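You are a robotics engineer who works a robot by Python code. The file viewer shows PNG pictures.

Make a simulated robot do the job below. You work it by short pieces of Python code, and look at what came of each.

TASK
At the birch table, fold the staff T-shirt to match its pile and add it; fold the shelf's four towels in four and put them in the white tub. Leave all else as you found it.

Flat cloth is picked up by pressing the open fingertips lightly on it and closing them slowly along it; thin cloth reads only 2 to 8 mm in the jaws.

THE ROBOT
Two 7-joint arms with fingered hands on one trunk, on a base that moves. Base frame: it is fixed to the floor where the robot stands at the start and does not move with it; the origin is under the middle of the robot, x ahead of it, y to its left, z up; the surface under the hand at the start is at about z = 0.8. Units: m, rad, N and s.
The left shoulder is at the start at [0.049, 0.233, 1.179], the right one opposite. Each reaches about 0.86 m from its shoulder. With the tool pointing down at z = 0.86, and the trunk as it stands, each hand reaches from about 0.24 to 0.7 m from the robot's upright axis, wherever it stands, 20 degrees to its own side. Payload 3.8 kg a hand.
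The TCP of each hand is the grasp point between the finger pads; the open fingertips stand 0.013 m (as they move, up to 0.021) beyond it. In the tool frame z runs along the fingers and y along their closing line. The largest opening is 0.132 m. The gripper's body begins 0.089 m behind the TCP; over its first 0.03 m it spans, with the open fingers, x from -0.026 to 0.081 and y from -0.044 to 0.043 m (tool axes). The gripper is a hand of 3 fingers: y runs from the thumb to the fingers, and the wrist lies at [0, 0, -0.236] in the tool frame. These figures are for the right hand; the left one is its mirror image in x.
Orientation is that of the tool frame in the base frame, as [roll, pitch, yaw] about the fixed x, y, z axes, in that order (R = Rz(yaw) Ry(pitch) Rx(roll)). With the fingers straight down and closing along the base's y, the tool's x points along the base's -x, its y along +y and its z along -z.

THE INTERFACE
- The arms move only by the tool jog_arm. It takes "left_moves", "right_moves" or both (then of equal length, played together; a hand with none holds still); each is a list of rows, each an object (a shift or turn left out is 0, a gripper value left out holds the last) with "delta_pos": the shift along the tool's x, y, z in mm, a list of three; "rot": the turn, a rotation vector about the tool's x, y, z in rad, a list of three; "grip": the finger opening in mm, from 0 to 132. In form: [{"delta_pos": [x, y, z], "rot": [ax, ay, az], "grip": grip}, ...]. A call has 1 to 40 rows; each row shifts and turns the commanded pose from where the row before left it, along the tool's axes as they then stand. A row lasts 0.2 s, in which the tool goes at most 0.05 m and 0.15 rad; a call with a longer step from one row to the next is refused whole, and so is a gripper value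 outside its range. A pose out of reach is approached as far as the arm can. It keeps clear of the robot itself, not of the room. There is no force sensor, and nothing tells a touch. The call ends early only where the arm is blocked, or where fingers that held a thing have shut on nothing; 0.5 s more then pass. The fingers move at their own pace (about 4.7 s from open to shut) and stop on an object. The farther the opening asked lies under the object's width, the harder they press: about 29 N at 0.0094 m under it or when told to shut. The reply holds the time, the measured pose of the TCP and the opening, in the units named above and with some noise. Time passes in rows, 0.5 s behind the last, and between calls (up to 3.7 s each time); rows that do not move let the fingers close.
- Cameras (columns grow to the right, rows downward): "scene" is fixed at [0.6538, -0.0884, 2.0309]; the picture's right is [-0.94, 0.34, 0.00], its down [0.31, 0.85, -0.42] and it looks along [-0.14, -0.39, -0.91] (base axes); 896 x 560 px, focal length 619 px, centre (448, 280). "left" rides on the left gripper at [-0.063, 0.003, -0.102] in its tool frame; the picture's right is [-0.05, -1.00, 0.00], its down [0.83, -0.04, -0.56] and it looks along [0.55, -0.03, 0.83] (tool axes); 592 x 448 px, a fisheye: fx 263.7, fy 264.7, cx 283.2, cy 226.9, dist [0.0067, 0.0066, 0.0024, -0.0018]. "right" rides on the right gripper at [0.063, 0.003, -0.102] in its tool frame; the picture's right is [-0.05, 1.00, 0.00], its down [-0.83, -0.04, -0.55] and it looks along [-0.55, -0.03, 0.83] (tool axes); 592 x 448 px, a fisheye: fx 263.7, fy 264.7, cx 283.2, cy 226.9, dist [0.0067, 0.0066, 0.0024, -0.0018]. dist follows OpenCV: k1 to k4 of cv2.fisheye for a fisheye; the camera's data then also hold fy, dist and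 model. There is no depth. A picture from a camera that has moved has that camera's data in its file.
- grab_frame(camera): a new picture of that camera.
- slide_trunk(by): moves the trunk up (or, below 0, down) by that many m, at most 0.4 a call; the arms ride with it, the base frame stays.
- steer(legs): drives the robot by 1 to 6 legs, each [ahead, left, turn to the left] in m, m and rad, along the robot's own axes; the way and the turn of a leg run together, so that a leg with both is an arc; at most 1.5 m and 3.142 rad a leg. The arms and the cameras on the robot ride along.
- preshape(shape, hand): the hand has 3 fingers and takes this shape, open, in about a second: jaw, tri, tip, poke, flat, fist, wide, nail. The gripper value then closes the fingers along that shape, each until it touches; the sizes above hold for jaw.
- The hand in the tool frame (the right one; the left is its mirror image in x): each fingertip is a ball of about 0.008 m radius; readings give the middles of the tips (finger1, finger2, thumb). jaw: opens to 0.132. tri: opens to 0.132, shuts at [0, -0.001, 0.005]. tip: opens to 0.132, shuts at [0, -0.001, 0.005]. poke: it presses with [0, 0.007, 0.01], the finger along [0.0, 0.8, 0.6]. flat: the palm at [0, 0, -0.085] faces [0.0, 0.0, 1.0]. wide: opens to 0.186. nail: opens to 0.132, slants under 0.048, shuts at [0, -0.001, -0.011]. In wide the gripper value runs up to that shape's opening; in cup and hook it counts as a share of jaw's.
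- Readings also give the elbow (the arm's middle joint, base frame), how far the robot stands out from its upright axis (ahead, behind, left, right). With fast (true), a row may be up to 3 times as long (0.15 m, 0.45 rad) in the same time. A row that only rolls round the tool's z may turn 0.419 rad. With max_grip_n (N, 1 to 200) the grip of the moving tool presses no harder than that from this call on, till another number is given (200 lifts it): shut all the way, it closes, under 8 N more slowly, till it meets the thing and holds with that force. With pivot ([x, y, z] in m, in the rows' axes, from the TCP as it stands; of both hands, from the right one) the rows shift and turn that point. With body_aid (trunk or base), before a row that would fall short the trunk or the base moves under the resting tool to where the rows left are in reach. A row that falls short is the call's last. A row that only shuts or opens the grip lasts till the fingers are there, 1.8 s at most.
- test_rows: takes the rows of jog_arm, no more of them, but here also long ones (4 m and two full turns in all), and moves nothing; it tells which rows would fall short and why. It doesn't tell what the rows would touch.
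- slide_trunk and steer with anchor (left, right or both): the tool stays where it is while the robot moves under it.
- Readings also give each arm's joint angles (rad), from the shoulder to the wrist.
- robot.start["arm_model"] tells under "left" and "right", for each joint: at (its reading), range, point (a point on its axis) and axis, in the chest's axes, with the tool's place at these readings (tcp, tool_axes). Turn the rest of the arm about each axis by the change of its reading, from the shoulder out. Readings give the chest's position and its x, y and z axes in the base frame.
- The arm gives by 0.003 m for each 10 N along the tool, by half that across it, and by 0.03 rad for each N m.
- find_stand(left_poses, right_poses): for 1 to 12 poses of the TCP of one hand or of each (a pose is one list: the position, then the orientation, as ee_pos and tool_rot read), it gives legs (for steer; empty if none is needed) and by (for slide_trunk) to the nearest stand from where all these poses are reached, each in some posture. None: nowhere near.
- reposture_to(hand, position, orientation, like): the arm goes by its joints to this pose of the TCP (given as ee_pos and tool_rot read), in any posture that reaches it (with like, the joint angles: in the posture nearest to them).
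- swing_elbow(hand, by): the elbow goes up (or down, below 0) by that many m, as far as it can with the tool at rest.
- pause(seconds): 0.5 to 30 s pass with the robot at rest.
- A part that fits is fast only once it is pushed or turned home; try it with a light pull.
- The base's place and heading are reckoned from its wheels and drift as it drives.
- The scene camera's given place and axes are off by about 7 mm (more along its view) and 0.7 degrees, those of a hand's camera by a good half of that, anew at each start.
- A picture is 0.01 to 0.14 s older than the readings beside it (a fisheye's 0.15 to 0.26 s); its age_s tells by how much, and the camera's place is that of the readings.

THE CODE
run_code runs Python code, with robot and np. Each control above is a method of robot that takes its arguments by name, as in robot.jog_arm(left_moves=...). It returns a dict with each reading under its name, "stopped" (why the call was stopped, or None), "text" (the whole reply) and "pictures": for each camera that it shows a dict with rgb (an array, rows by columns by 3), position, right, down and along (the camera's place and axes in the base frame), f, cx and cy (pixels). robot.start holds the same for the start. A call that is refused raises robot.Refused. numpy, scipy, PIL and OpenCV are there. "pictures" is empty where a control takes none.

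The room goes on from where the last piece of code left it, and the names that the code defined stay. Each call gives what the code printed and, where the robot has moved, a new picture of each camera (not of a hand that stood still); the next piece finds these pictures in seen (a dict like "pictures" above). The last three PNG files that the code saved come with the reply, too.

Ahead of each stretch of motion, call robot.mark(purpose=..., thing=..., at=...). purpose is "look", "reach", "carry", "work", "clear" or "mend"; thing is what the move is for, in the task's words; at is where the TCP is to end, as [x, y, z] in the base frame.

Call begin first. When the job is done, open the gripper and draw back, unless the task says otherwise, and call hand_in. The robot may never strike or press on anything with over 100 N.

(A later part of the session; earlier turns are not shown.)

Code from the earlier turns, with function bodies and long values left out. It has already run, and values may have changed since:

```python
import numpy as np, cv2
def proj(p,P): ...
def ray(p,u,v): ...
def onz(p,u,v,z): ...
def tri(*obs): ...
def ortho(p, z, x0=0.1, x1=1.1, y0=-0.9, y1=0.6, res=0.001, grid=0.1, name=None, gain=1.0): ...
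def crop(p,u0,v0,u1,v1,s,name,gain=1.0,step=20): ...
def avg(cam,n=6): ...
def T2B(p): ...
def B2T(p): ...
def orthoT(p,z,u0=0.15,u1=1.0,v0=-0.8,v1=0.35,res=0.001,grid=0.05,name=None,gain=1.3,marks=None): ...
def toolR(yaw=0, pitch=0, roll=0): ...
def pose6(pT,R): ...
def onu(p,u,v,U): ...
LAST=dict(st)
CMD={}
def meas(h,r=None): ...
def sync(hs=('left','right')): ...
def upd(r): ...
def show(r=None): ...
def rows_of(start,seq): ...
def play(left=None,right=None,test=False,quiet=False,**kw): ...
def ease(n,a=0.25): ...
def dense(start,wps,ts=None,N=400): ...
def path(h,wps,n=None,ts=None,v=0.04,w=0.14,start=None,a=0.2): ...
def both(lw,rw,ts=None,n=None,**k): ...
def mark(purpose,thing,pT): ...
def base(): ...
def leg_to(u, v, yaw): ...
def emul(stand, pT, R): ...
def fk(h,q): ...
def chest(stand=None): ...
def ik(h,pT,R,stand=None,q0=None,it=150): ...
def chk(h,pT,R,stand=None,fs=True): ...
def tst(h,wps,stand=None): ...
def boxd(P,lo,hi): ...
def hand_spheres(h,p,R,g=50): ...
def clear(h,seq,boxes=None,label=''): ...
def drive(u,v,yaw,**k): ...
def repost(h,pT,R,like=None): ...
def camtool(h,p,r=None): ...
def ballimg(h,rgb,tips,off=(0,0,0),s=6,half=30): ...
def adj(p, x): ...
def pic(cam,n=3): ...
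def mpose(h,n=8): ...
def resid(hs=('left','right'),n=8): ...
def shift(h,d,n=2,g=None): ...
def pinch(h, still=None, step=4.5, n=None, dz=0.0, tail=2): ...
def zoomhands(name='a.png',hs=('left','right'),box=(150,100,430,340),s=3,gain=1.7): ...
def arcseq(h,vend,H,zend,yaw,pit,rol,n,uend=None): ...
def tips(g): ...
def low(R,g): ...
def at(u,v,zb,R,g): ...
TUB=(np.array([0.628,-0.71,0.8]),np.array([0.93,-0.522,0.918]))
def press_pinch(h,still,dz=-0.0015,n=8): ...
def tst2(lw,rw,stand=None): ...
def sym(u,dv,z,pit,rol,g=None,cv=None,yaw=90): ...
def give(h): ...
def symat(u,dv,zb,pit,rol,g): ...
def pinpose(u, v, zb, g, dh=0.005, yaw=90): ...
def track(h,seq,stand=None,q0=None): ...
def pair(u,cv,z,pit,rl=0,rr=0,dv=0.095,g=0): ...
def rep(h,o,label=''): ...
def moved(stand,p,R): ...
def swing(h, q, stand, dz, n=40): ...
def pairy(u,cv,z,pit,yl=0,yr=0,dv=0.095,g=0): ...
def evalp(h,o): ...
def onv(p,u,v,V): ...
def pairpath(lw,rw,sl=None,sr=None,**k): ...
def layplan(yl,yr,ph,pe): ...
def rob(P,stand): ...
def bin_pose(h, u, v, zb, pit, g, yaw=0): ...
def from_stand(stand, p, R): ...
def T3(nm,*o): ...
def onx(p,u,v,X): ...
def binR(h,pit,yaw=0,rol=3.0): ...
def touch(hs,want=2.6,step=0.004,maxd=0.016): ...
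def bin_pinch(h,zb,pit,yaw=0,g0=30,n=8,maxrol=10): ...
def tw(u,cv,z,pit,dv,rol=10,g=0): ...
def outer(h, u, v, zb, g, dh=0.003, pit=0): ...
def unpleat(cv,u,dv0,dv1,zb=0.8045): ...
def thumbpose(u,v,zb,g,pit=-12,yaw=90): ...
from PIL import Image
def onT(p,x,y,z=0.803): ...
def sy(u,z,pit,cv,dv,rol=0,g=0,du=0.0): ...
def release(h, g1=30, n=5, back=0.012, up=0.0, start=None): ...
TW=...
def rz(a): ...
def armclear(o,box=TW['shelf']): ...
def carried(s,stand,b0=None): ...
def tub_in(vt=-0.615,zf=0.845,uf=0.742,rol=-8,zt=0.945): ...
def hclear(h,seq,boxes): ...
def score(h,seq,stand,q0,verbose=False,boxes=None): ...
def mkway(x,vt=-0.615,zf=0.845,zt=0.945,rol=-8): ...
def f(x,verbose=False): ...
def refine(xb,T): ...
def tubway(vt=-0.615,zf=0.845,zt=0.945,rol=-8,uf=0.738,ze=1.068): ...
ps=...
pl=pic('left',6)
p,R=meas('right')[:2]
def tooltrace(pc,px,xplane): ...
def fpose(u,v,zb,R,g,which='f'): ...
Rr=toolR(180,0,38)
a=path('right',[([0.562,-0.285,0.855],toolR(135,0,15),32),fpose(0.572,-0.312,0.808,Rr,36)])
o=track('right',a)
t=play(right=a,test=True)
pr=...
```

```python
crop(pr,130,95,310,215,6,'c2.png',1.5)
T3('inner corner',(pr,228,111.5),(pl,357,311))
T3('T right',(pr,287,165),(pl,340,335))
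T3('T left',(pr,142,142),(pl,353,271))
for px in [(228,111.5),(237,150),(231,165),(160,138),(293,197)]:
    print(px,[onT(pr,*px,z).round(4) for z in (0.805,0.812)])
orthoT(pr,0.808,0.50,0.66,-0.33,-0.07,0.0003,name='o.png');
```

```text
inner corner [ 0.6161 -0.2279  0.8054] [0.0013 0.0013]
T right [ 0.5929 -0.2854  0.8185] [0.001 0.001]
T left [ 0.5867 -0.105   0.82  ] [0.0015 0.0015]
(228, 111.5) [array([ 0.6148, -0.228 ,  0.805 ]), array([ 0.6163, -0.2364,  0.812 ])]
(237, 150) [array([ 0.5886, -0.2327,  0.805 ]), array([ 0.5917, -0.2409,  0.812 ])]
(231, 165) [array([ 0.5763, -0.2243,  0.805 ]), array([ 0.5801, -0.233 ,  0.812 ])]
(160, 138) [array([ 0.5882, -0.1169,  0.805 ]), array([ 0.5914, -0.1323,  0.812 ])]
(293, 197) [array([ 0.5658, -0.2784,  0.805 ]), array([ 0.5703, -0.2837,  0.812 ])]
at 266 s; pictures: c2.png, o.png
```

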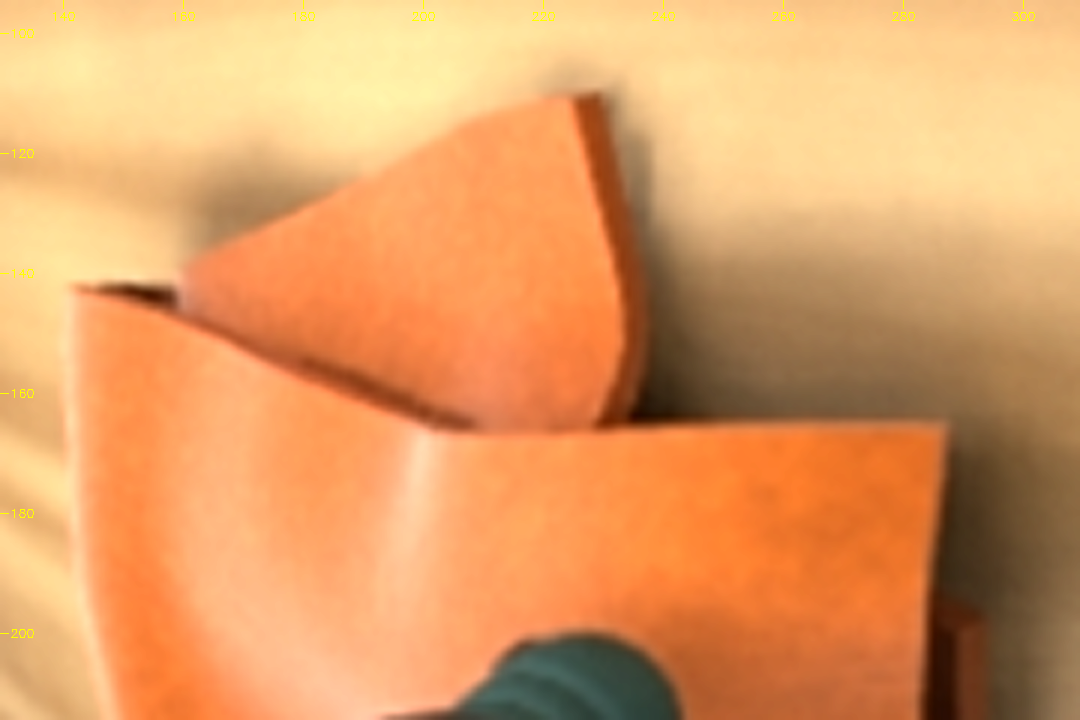

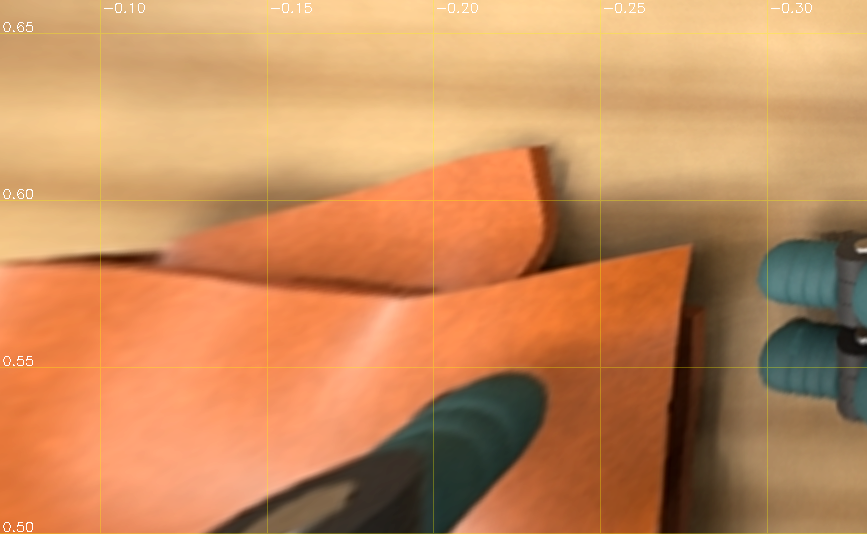

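```python
mark('mend','orange towel',[0.612,-0.25,0.825])
Rr=toolR(180,4,28)
pin=pinpose(0.457,-0.195,0.8095,30,0.012)
lw=[([0.485,-0.08,0.90],toolR(90,8,-5),30),(pin[0]+[0,0,0.03],pin[1],30),pin]
rw=[fpose(0.612,-0.30,0.822,Rr,30),fpose(0.615,-0.225,0.818,Rr,30),fpose(0.615,-0.215,0.8028,Rr,30)]
l,r_=both(lw,rw,v=0.035)
clear('right',r_,TW); 
def handgap(l,r_):
    best=9
    for a,b in zip(l,r_):
        Ca,ra=hand_spheres('left',a[0],a[1],a[2] or 10); Cb,rb=hand_spheres('right',b[0],b[1],b[2] or 10)
        best=min(best,(np.linalg.norm(Ca[:,None]-Cb[None],axis=2)-ra[:,None]-rb[None]).min())
    return round(float(best),3)
print('gap',handgap(l,r_))
t=play(left=l,right=r_,test=True)
if 'every row' in t['text']:
    r=play(left=l,right=r_); print(give('left'),give('right'))
```

```text
right 13 rows; clearance {'shelf': (0.089, 5, 0), 'tubL': (0.103, 0, 1), 'tubR': (0.244, 0, 0), 'tubF': (0.103, 0, 1), 'tubB': (0.286, 3, 4)} zmin 0.833 vmin -0.479
gap 0.063
test 13 rows, step 1 : every row is in reach
left fingertips at the last pose, as now bent (base frame): [[0.42, -0.256, 0.818], [0.417, -0.28, 0.817], [0.463, -0.275, 0.83]]
right fingertips at the last pose, as now bent (base frame): [[0.582, -0.318, 0.81], [0.558, -0.313, 0.809], [0.577, -0.27, 0.836]]
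t 268.8 stopped None base [ 0.093 -0.082] -4.6
left p [ 0.4782 -0.1956  0.8292] dp(mm) [-0.2 -0.6  1.5] dR [-0.1  0.1  0.1] g 28.7 elb [0.48  0.077 1.167] q [1.845, 0.328, -1.653, 1.745, -1.861, 1.286, 1.965]
right p [ 0.6141 -0.1973  0.8272] dp(mm) [-0.6 -0.6  1.3] dR [ 0.  -0.2  0.2] g 29.8 elb [ 0.396 -0.498  1.147] q [1.587, 0.913, -1.58, 1.513, -1.211, 0.789, -0.902]
1.4902757881334328 1.3215677356611666
at 269 s; pictures: scene, right, left
```

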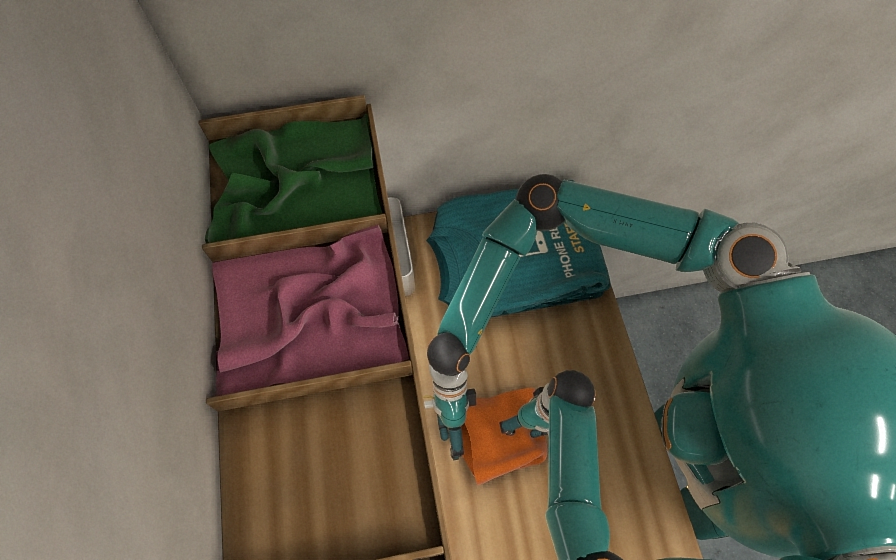

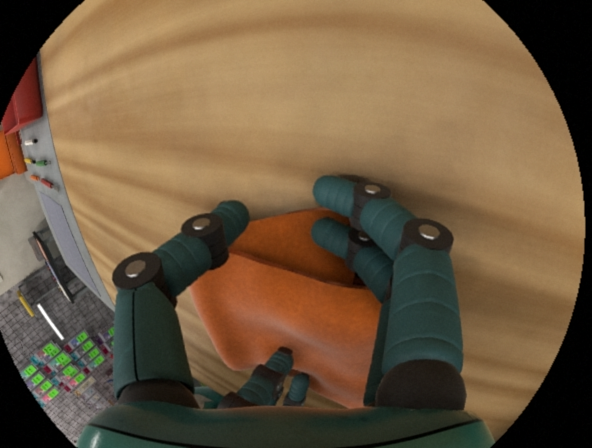

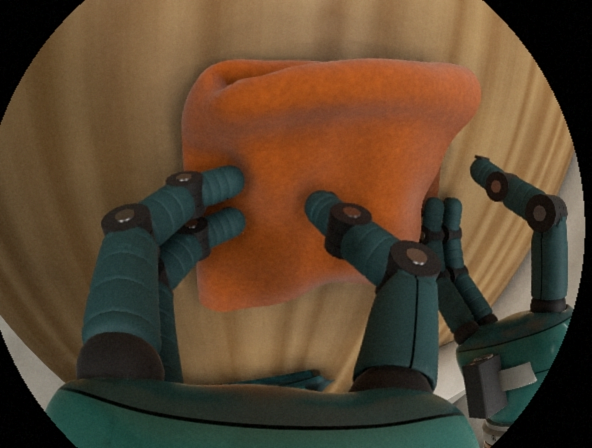

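```python
mark('mend','orange towel',[0.608,-0.25,0.825])
l=shift('left',[0,0,-0.0015],1)
r_=shift('right',[0,0,-0.001],1)
r_+=path('right',[fpose(0.613,-0.24,0.8018,Rr,30),fpose(0.607,-0.266,0.8018,Rr,30)],start=r_[-1],n=7)
r=play(left=l,right=r_); print(give('left'),give('right'))
```

```text
t 270.9 stopped None base [ 0.093 -0.082] -4.6
left p [ 0.4785 -0.1956  0.8284] dp(mm) [ 0.1 -0.6  2.2] dR [-0.2  0.1  0.1] g 28.5 elb [0.48  0.077 1.167] q [1.843, 0.328, -1.653, 1.745, -1.862, 1.285, 1.965]
right p [ 0.6064 -0.2468  0.827 ] dp(mm) [-0.2  0.8  2.1] dR [ 0.2 -0.2  0.2] g 29.6 elb [ 0.373 -0.53   1.148] q [1.536, 1.026, -1.548, 1.546, -1.178, 0.815, -1.009]
2.1902757881333557 2.1215677356609675
at 271 s; pictures: scene, right
```

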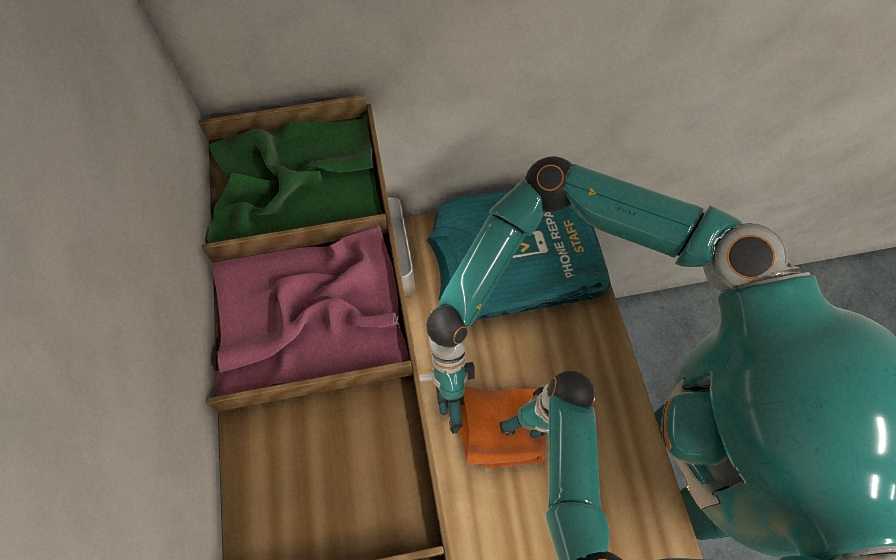

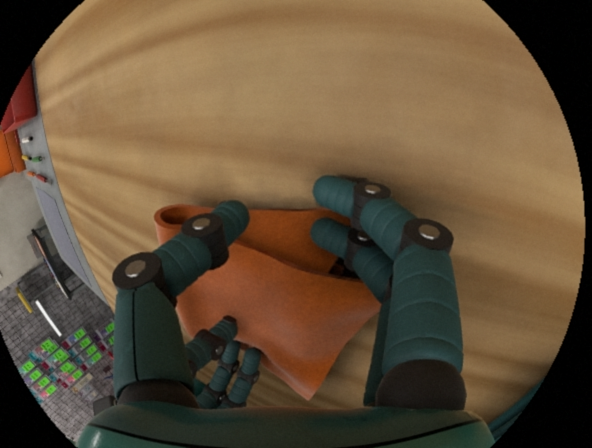

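```python
ps=pic('scene',5); pl=pic('left',4); pr=pic('right',4)
ims=[orthoT(p,0.812,0.40,0.66,-0.35,-0.07,0.0005) for p in (pl,ps)]
Image.fromarray(np.hstack(ims)).save('o.png')
crop(pl,160,40,520,330,3,'c3.png',1.6); crop(pr,140,180,400,410,3,'c2.png',1.7);
```

```text
at 271 s; pictures: o.png, c3.png, c2.png
```

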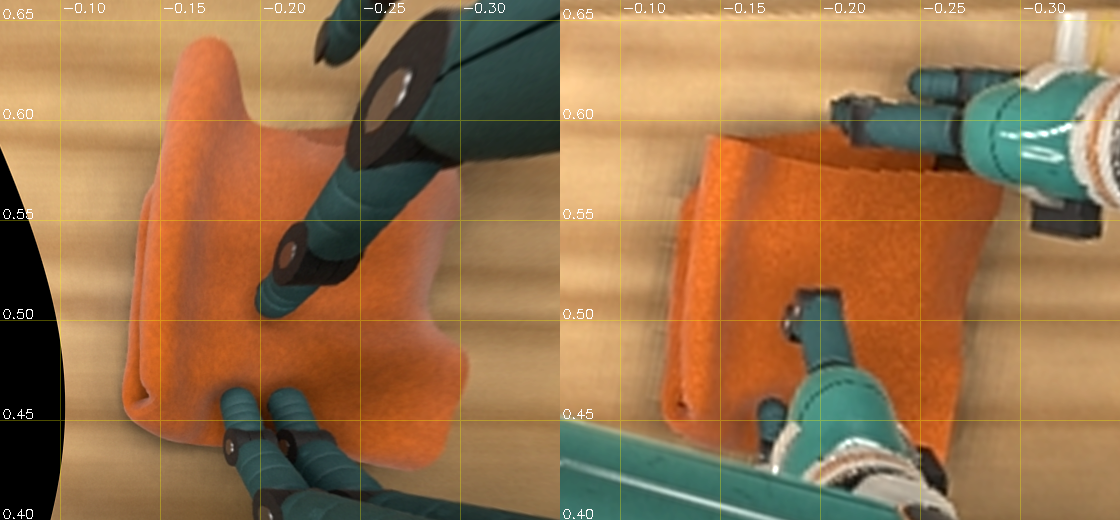

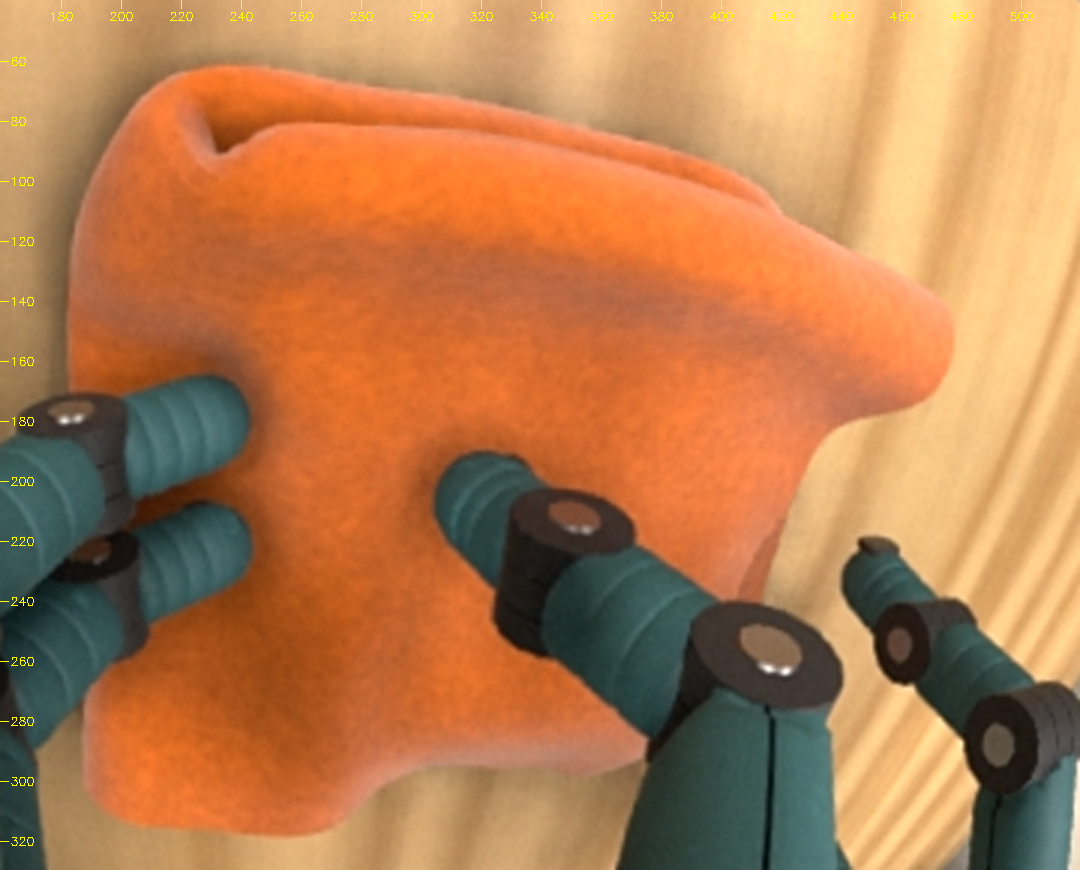

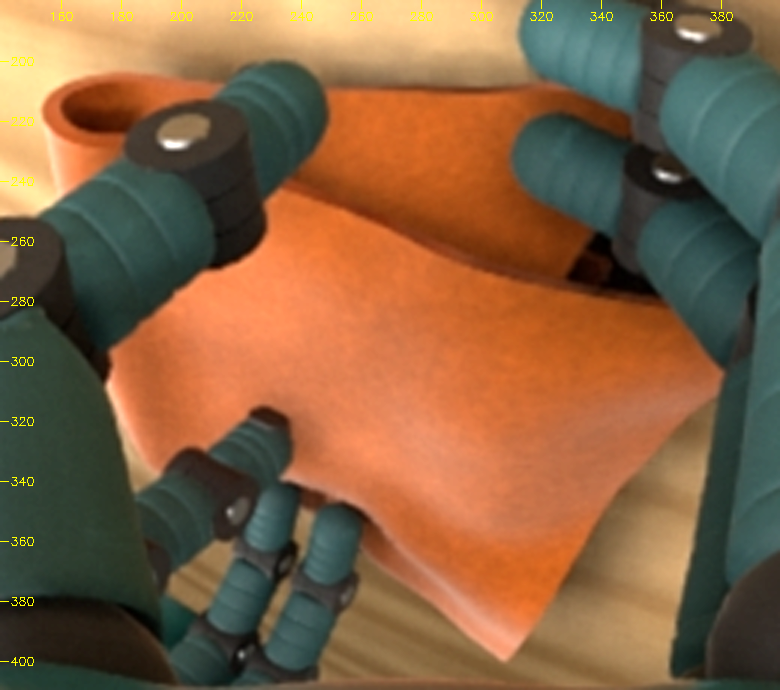

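```python
mark('reach','orange towel',[0.447,-0.205,0.86])
pL=CMD['left'][0]; pR=CMD['right'][0]
lw=[(pL+[0,0.005,0.035],CMD['left'][1],30),([0.485,-0.06,0.91],toolR(90,8,-5),30),([0.485,0.04,0.925],toolR(90,5,-10),30)]
rw=[(pR+[0.008,0,0.03],CMD['right'][1],30),([0.55,-0.26,0.885],toolR(135,8,12),34),([0.447,-0.205,0.862],toolR(90,11),36)]
l,r_=both(lw,rw,ts=[0.2,0.6,1.0],v=0.04); print('gap',handgap(l,r_))
t=play(left=l,right=r_,test=True)
if 'every row' in t['text'] and handgap(l,r_)>0.02:
    r=play(left=l,right=r_)
    ps=pic('scene',4); pl=pic('left',3); pr=pic('right',3)
    ims=[orthoT(p,0.812,0.38,0.66,-0.35,-0.07,0.0005,marks=[CMD['right'][0]]) for p in (pl,pr,ps)]
    Image.fromarray(np.hstack(ims)).save('o.png')
```

```text
gap 0.08
test 17 rows, step 1 : every row is in reach
left fingertips at the last pose, as now bent (base frame): [[0.464, -0.026, 0.916], [0.46, -0.05, 0.92], [0.508, -0.045, 0.923]]
right fingertips at the last pose, as now bent (base frame): [[0.383, -0.284, 0.852], [0.388, -0.261, 0.853], [0.43, -0.28, 0.863]]
t 275.1 stopped None base [ 0.093 -0.082] -4.6
left p [0.4843 0.0406 0.925 ] dp(mm) [-0.7  0.6  0. ] dR [-0.   0.1 -0.1] g 29.5 elb [0.398 0.363 1.235] q [1.775, 1.304, -1.539, 2.297, -1.592, 1.117, 1.471]
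right p [ 0.4463 -0.2057  0.8623] dp(mm) [-0.7 -0.7  0.3] dR [-0.  -0.3 -0. ] g 34.2 elb [ 0.405 -0.47   1.235] q [1.915, 0.899, -1.817, 2.295, -1.909, 1.124, 1.801]
at 275 s; pictures: scene, right, left, o.png
```

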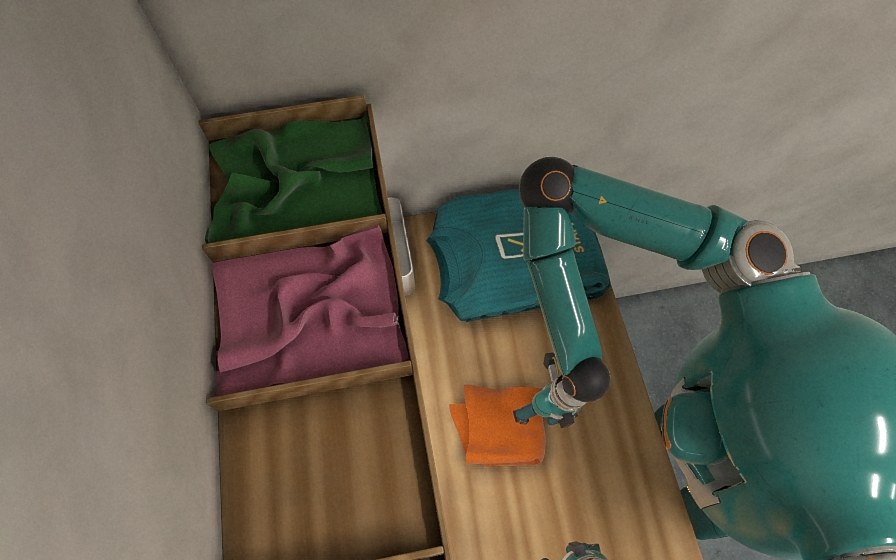

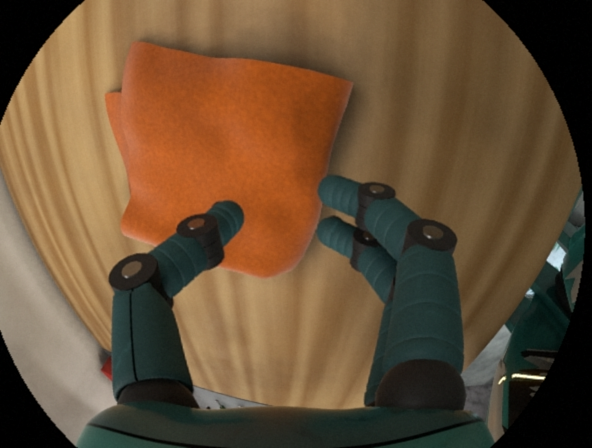

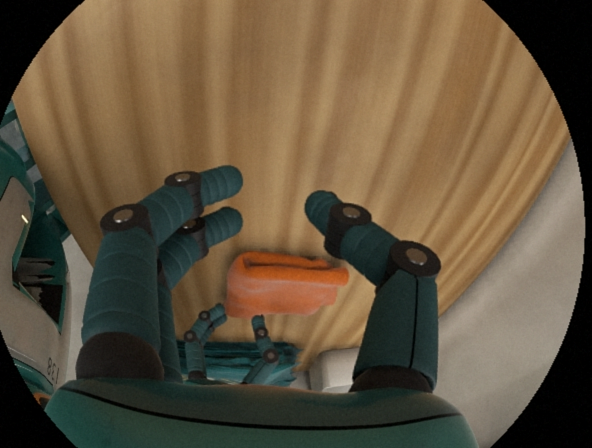

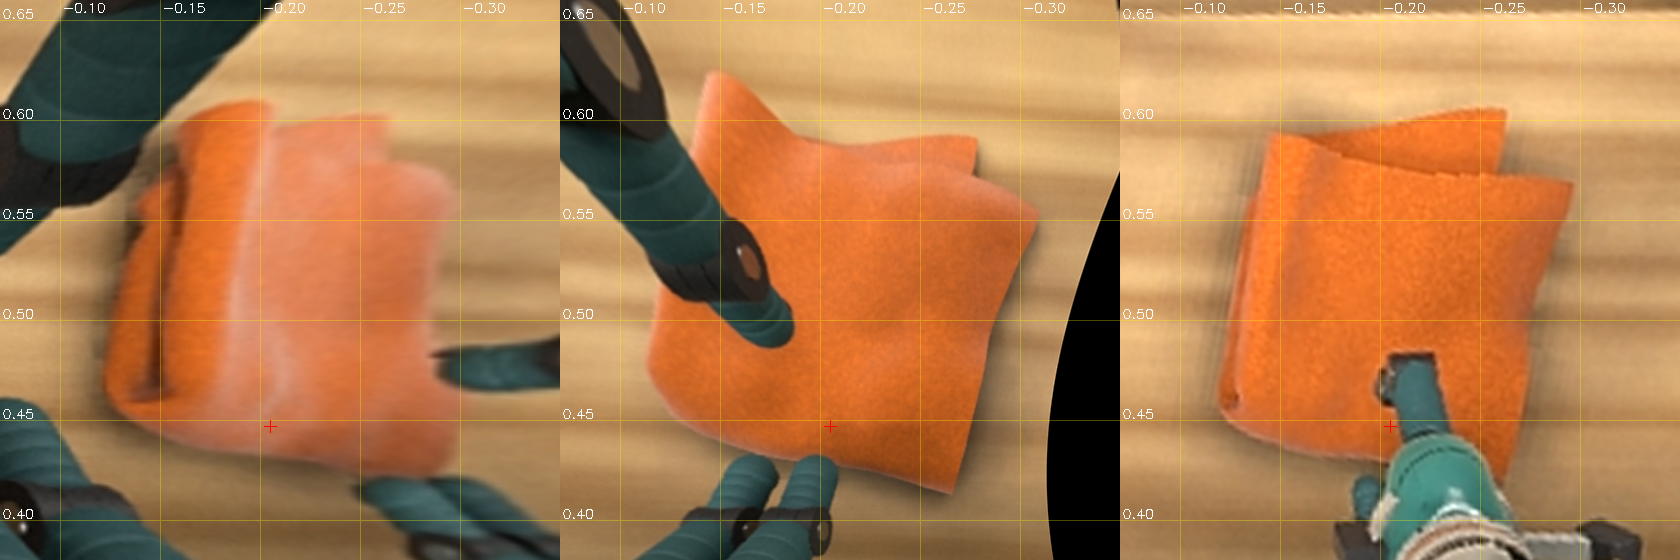

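```python
def scoop(tu,tv,yawd,zb_th=0.8098,zb_f=0.8012,g0=34,n=8,gmin=14):
    # thumb (far) presses on the packet at (tu,tv); the two fingers run along the table into the near folded edge
    seq=[]
    for i in range(n+1):
        g=g0*(1-i/n); gg=max(g,gmin); t=tips(gg); span=t[0,1]-t[2,1]
        pit=np.degrees(np.arcsin((zb_th-zb_f-0.0007)/span)); R=rz(yawd)@toolR(90,pit)
        seq.append((np.array([tu,tv,zb_th+0.008])-R@t[2],R,g))
    return seq
sc=scoop(0.469,-0.2045,-10)
print(sc[0][0],sc[0][0]+sc[0][1]@tips(34)[:2].mean(0))
mark('reach','orange towel',sc[0][0])
a=path('right',[(sc[0][0]+[0,0,0.016],sc[0][1],34),sc[0]],n=4)
r=play(right=a); print(give('right'))
```

```text
[ 0.44377488 -0.20005213  0.81780095] [ 0.41988743 -0.19584013  0.80920858]
t 276.2 stopped None base [ 0.093 -0.082] -4.6
left p [0.4844 0.0404 0.9254] dp(mm) [-0.6  0.4  0.4] dR [ 0.1  0.1 -0.1] g 29.5 elb [0.398 0.362 1.235] q [1.775, 1.302, -1.539, 2.297, -1.592, 1.119, 1.473]
right p [ 0.4434 -0.2003  0.8197] dp(mm) [-0.3 -0.2  1.9] dR [ 0.2 -0.1 -0.1] g 32.8 elb [ 0.418 -0.455  1.197] q [1.808, 0.817, -1.822, 2.211, -1.96, 1.141, 1.974]
1.8990517157487785
at 276 s; pictures: scene, right
```

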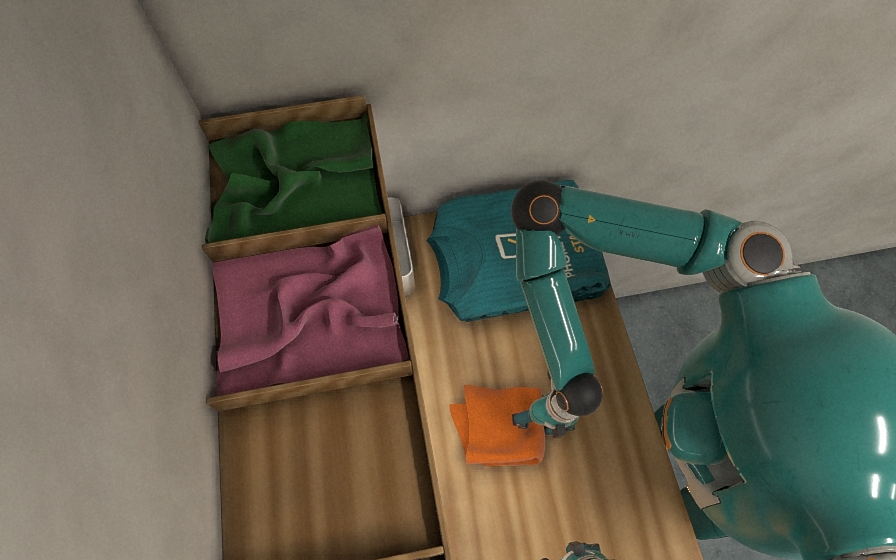

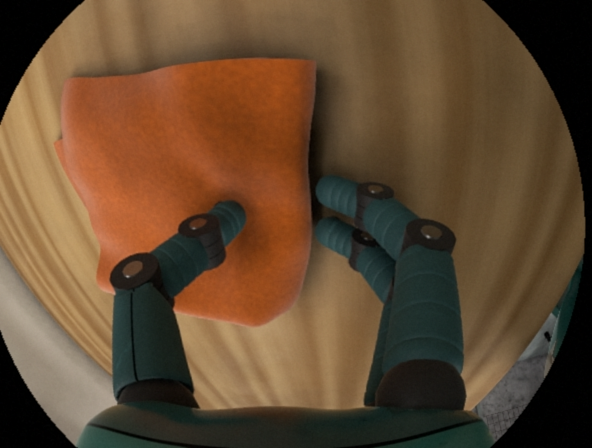

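```python
r=play(right=sc[1:]+[sc[-1]]*2)
pl=pic('left',3); crop(pl,180,230,380,380,5,'c3.png',1.6);
```

```text
t 278.8 stopped None base [ 0.093 -0.082] -4.6
left p [0.4841 0.0403 0.9251] dp(mm) [-0.9  0.3  0.1] dR [ 0.1  0.1 -0.1] g 29.5 elb [0.399 0.362 1.235] q [1.778, 1.306, -1.538, 2.3, -1.59, 1.121, 1.473]
right p [ 0.4524 -0.2011  0.8195] dp(mm) [-1.   0.7  1.8] dR [ 0.2 -0.1  0.1] g 12.1 elb [ 0.421 -0.45   1.197] q [1.822, 0.796, -1.854, 2.248, -2.089, 1.182, 2.079]
at 279 s; pictures: scene, right, c3.png
```

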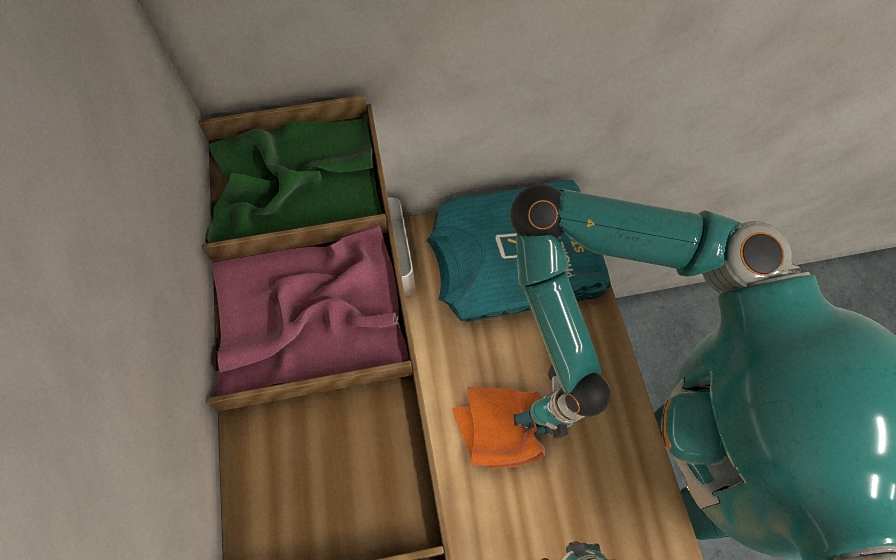

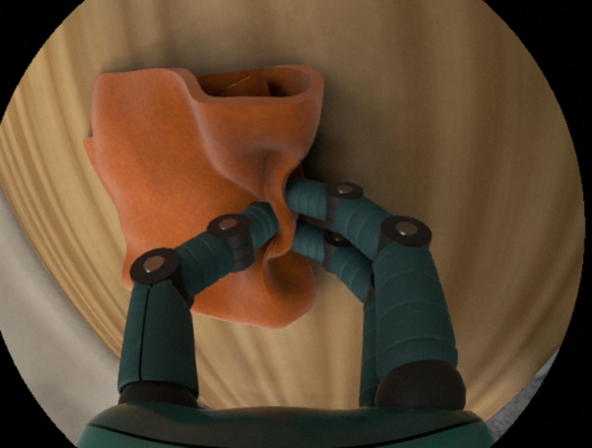

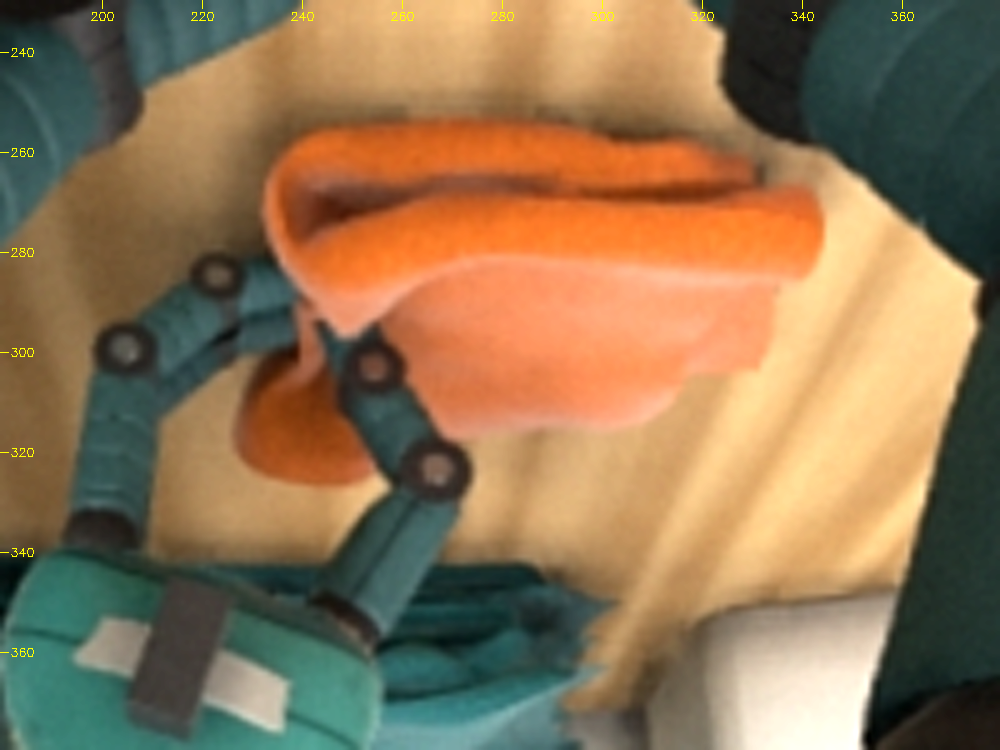

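```python
mark('carry','orange towel',[0.58,-0.22,1.005])
b=path('right',[([0.475,-0.204,0.87],rz(-8)@toolR(90,24),0),([0.53,-0.21,0.945],rz(-2)@toolR(90,26),0),([0.585,-0.22,1.005],rz(8)@toolR(90,26),0)],v=0.028)
o=track('right',b); rep('right',o)
t=play(right=b,test=True)
if 'every row' in t['text']:
    r=play(right=b)
    ps=pic('scene',5); pl=pic('left',3); pr=pic('right',2)
    crop(ps,410,350,540,490,5,'c1.png',1.3); crop(pl,240,270,440,400,4,'c3.png',1.5)
```

```text
right maxerr 0.0001 elb vmin -0.495 zmin 1.2 end elb [ 0.36 -0.49  1.3 ] wr vmin -0.234 margins [0.82 1.2  0.72 0.18 0.73 0.74 0.89]
test 10 rows, step 1 : every row is in reach
right fingertips at the last pose, as now bent (base frame): [[0.533, -0.325, 0.999], [0.534, -0.301, 0.999], [0.548, -0.314, 1.009]]
t 281.7 stopped None base [ 0.093 -0.082] -4.6
left p [0.4844 0.0404 0.9251] dp(mm) [-0.6  0.4  0.1] dR [ 0.1  0.1 -0.1] g 29.5 elb [0.399 0.363 1.234] q [1.78, 1.307, -1.536, 2.3, -1.588, 1.122, 1.475]
right p [ 0.5841 -0.2199  1.0057] dp(mm) [-0.9  0.1  0.7] dR [-0.   0.   0.2] g 11.2 elb [ 0.365 -0.497  1.302] q [2.133, 1.075, -1.712, 2.065, -1.723, 1.087, 1.29]
at 284 s; pictures: scene, right, c1.png, c3.png
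```

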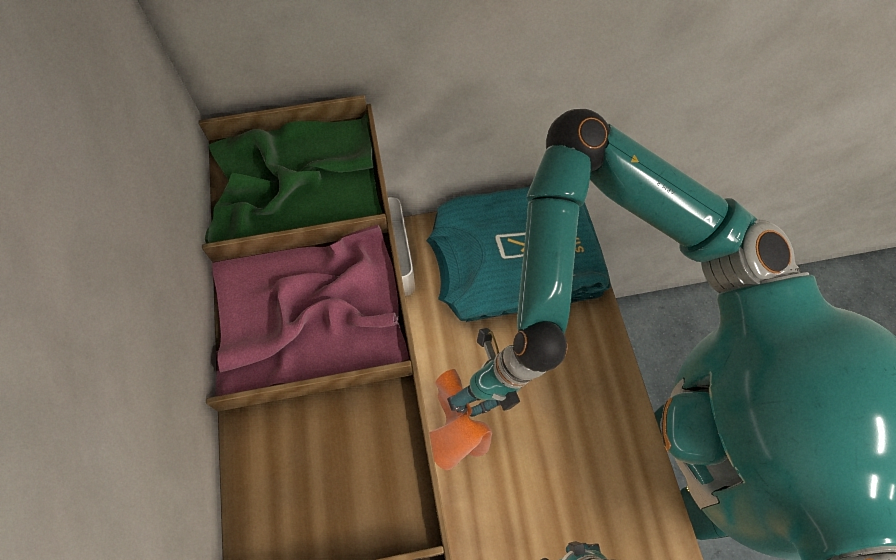

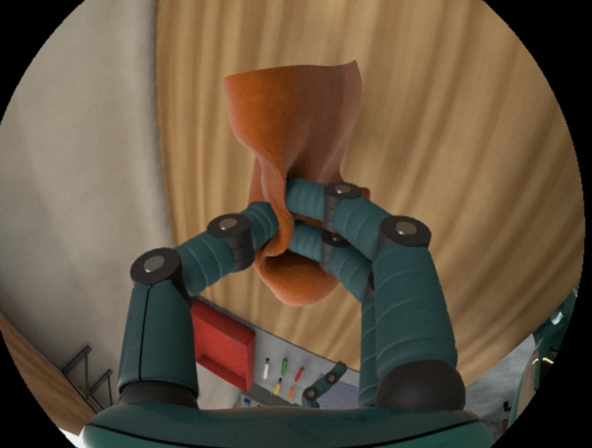

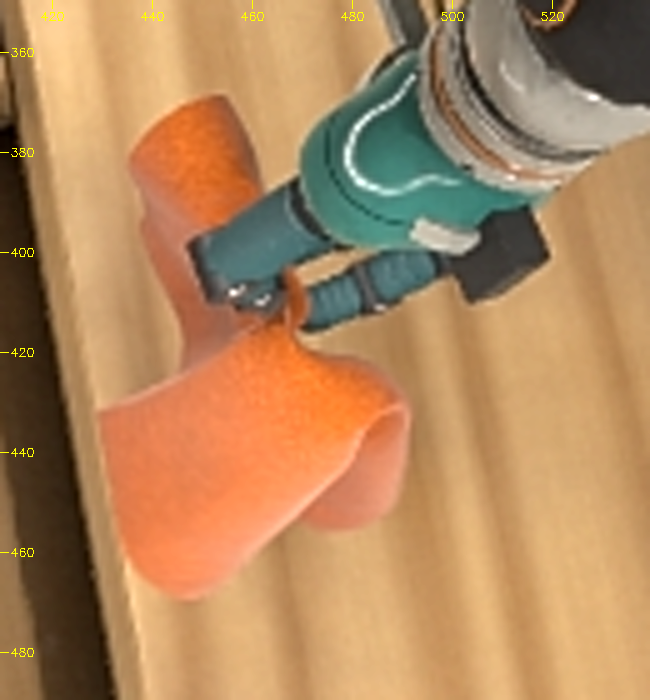

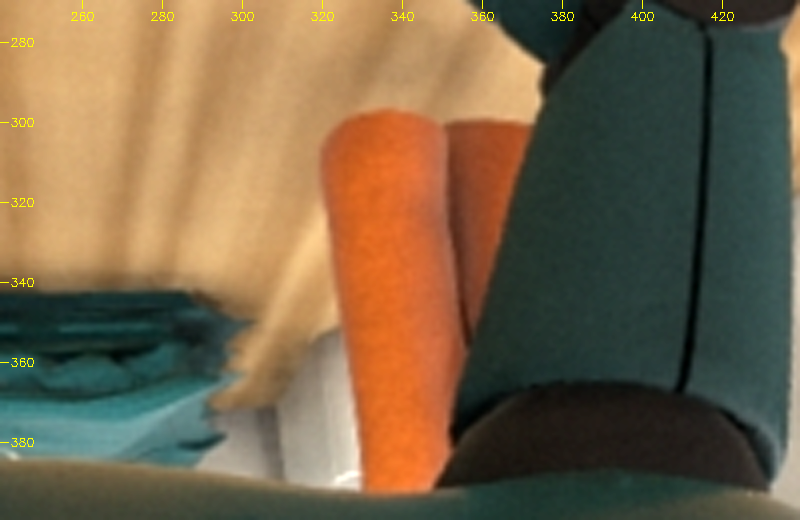

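```python
qn=np.array(LAST['right_joint angles'])
def tub_entry(vt=-0.615,ze=1.068): return [([0.65,-0.37,1.05],rz(14)@toolR(90,44),0),([0.695,-0.54,ze+0.006],rz(7)@toolR(90,60),0),([0.74,vt,ze],toolR(90,69),0)]
def tub_lay(vt=-0.615,zt=0.945,zf=0.86,uf=0.73,rol=-6,ut=0.86,pf=27):
    return [([ut,vt,zt+0.018],toolR(90,66),0),([ut-0.025,vt,zt-0.008],toolR(90,57),0),([0.78,vt,(zt+zf)/2+0.003],toolR(90,42,rol/2),0),([uf,vt,zf],toolR(90,pf,rol),0)]
for dz in (-0.1,-0.13,-0.16):
    q2=swing('right',qn,None,dz)
    c=path('right',tub_entry()+tub_lay()); s,o=score('right',c,None,q2,True); rep('right',o,str(dz))
clear('right',c,TW)
t=play(right=c,test=True)
```

```text
mg 0.44 err 0.0003 elb -0.633 arm 0.036 hand 0.019 dq 0.31 score 0.81
   -0.1 right maxerr 0.0003 elb vmin -0.633 zmin 1.1 end elb [ 0.33 -0.57  1.14] wr vmin -0.616 margins [1.29 0.89 1.2  0.44 0.88 0.56 1.82]
mg 0.44 err 0.0003 elb -0.636 arm 0.036 hand 0.019 dq 0.28 score 0.76
   -0.13 right maxerr 0.0003 elb vmin -0.636 zmin 1.09 end elb [ 0.33 -0.57  1.13] wr vmin -0.616 margins [1.39 0.92 1.4  0.44 0.91 0.47 1.85]
mg 0.37 err 0.0003 elb -0.638 arm 0.036 hand 0.019 dq 0.24 score 0.72
   -0.16 right maxerr 0.0003 elb vmin -0.638 zmin 1.08 end elb [ 0.33 -0.57  1.11] wr vmin -0.616 margins [1.48 0.99 1.61 0.45 0.87 0.37 1.89]
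 right 31 rows; clearance {'shelf': (0.019, 14, 3), 'tubL': (0.036, 30, 3), 'tubR': (0.026, 30, 4), 'tubF': (0.011, 30, 3), 'tubB': (0.104, 20, 5)} zmin 0.868 vmin -0.702
test 31 rows, step 1 : every row is in reach
right fingertips at the last pose, as now bent (base frame): [[0.61, -0.738, 0.855], [0.614, -0.715, 0.853], [0.627, -0.728, 0.864]]
at 284 s; pictures: scene
```

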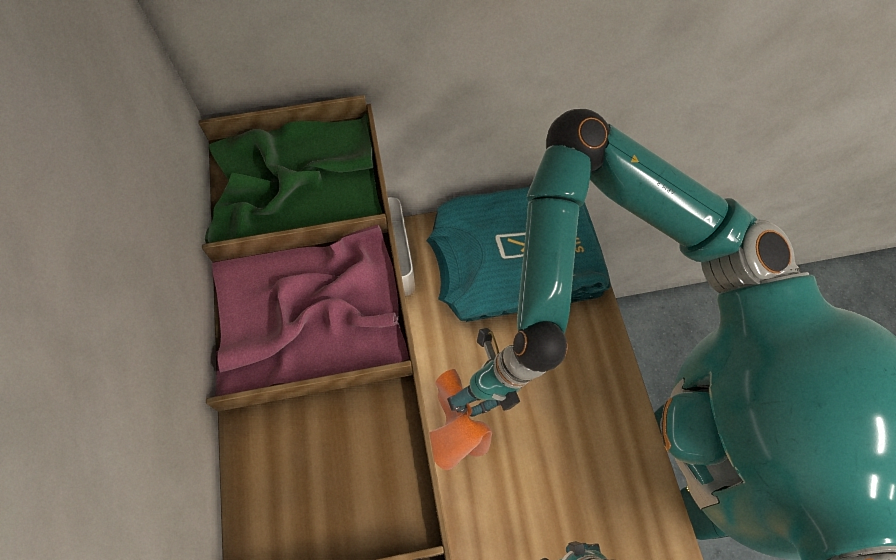

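```python
c=path('right',tub_entry()+tub_lay()); s,o=score('right',c,None,qn,True); rep('right',o,'no swing')
mark('carry','orange towel',[0.70,-0.55,1.074])
if s<0.5:
    r=robot.swing_elbow(hand='right',by=-0.1); upd(r); show(r)
c=path('right',[([0.65,-0.37,1.05],rz(14)@toolR(90,44),0),([0.70,-0.55,1.074],rz(6)@toolR(90,61),0)])
r=play(right=c)
pr=pic('right',4); crop(pr,0,0,592,448,2,'c2.png',1.6);
```

```text
mg 0.02 err 0.0678 elb -0.622 arm 0.036 hand 0.019 dq 0.33 score -6.78
   no swing right maxerr 0.0678 elb vmin -0.622 zmin 1.18 end elb [ 0.36 -0.54  1.21] wr vmin -0.623 margins [0.84 0.86 0.02 0.43 0.02 0.93 0.87]
t 285.9 stopped None base [ 0.093 -0.082] -4.6
left p [0.4844 0.0403 0.9251] dp(mm) [-0.6  0.3  0.1] dR [ 0.1  0.1 -0.1] g 29.5 elb [0.399 0.363 1.234] q [1.78, 1.307, -1.536, 2.3, -1.59, 1.121, 1.475]
right p [ 0.5841 -0.22    1.0047] dp(mm) [-0.9 -0.  -0.3] dR [-0.1 -0.1 -0. ] g 11.2 elb [ 0.382 -0.516  1.203] q [1.703, 1.03, -1.175, 2.063, -1.868, 1.442, 1.211]
t 289.0 stopped None base [ 0.093 -0.082] -4.6
left p [0.4845 0.0404 0.925 ] dp(mm) [-0.5  0.4  0. ] dR [ 0.1  0.1 -0.1] g 29.5 elb [0.398 0.362 1.235] q [1.778, 1.306, -1.538, 2.299, -1.59, 1.121, 1.473]
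right p [ 0.6989 -0.5501  1.0742] dp(mm) [-1.1 -0.1  0.2] dR [-0.3 -0.2 -0.2] g 10.4 elb [ 0.201 -0.633  1.217] q [1.264, 1.676, -1.049, 1.737, -1.852, 0.435, 0.508]
at 290 s; pictures: scene, right, c2.png
```

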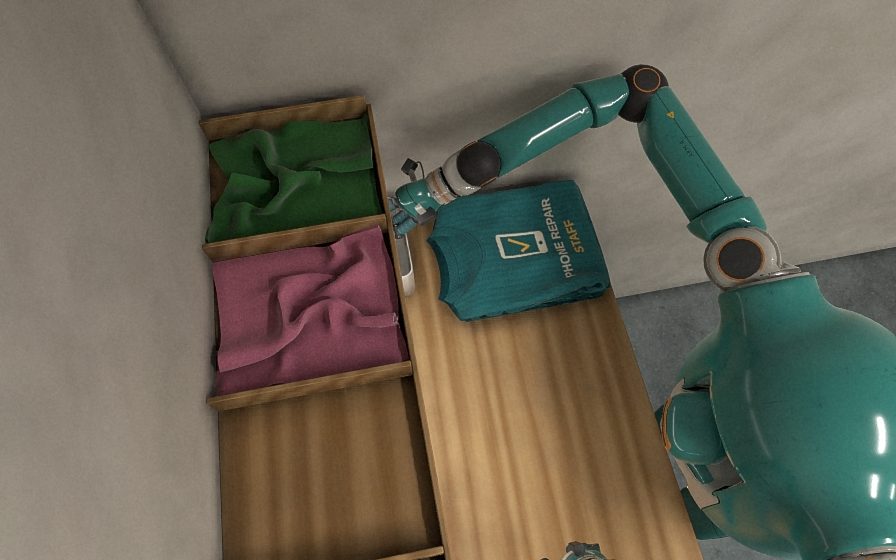

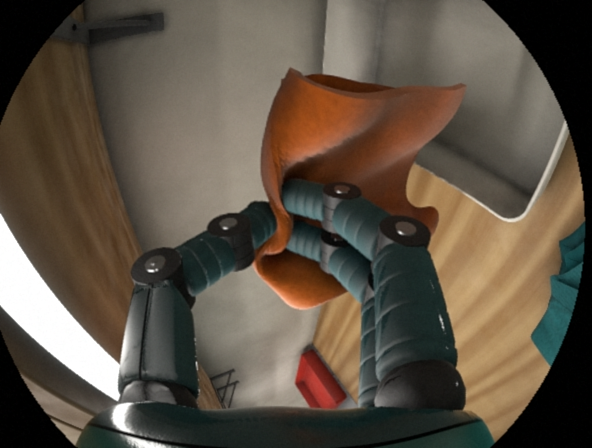

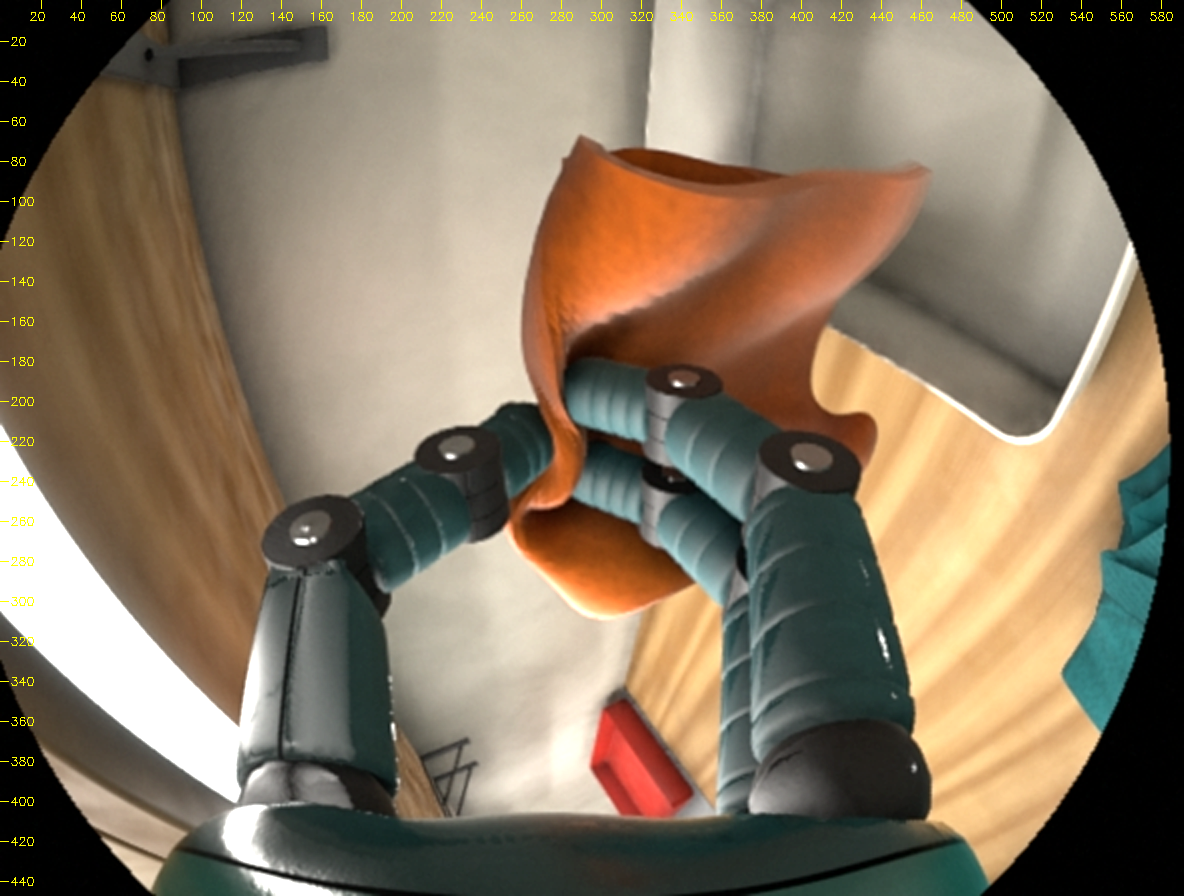

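```python
def onU(p,x,y,u):
    o=B2T(p['position']); d=B2T(ray(p,x,y)); return o+d*(u-o[0])/d[0]
def onV(p,x,y,v):
    o=B2T(p['position']); d=B2T(ray(p,x,y)); return o+d*(v-o[1])/d[1]
print('cam',B2T(pr['position']).round(3))
for px in [(163,13),(163,29),(149,22),(89,20),(89,43)]: print(px,onU(pr,*px,0.935).round(3))
for px in [(74,27),(55,30),(89,30)]: print(px,onT(pr,*px,1.178).round(3))
for px in [(512,220),(566,122),(415,164),(470,197),(325,5),(323,70),(535,195)]: print(px,onT(pr,*px,0.915).round(3))
for px in [(378,30),(376,70),(440,140),(520,195),(545,130)]: print('floor',px,onT(pr,*px,0.806).round(3))
crop(pr,30,0,200,70,6,'c1.png',2.5)
crop(pr,190,350,260,420,10,'c3.png',1.5)
orthoT(pr,0.915,0.58,0.98,-0.76,-0.46,0.0005,name='o.png');
```

```text
cam [ 0.611 -0.626  1.121]
(163, 13) [ 0.935 -0.678  1.09 ]
(163, 29) [ 0.935 -0.659  1.091]
(149, 22) [ 0.935 -0.67   1.106]
(89, 20) [ 0.935 -0.687  1.17 ]
(89, 43) [ 0.935 -0.662  1.173]
(74, 27) [ 0.889 -0.676  1.178]
(55, 30) [ 0.821 -0.666  1.178]
(89, 30) [ 0.977 -0.683  1.178]
(512, 220) [ 0.632 -0.539  0.915]
(566, 122) [ 0.624 -0.621  0.915]
(415, 164) [ 0.733 -0.535  0.915]
(470, 197) [ 0.672 -0.535  0.915]
(325, 5) [ 0.886 -0.681  0.915]
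(323, 70) [ 0.885 -0.598  0.915]
(535, 195) [ 0.625 -0.565  0.915]
floor (378, 30) [ 0.901 -0.663  0.806]
floor (376, 70) [ 0.897 -0.601  0.806]
floor (440, 140) [ 0.769 -0.535  0.806]
floor (520, 195) [ 0.648 -0.524  0.806]
floor (545, 130) [ 0.649 -0.601  0.806]
at 290 s; pictures: c1.png, c3.png, o.png
```

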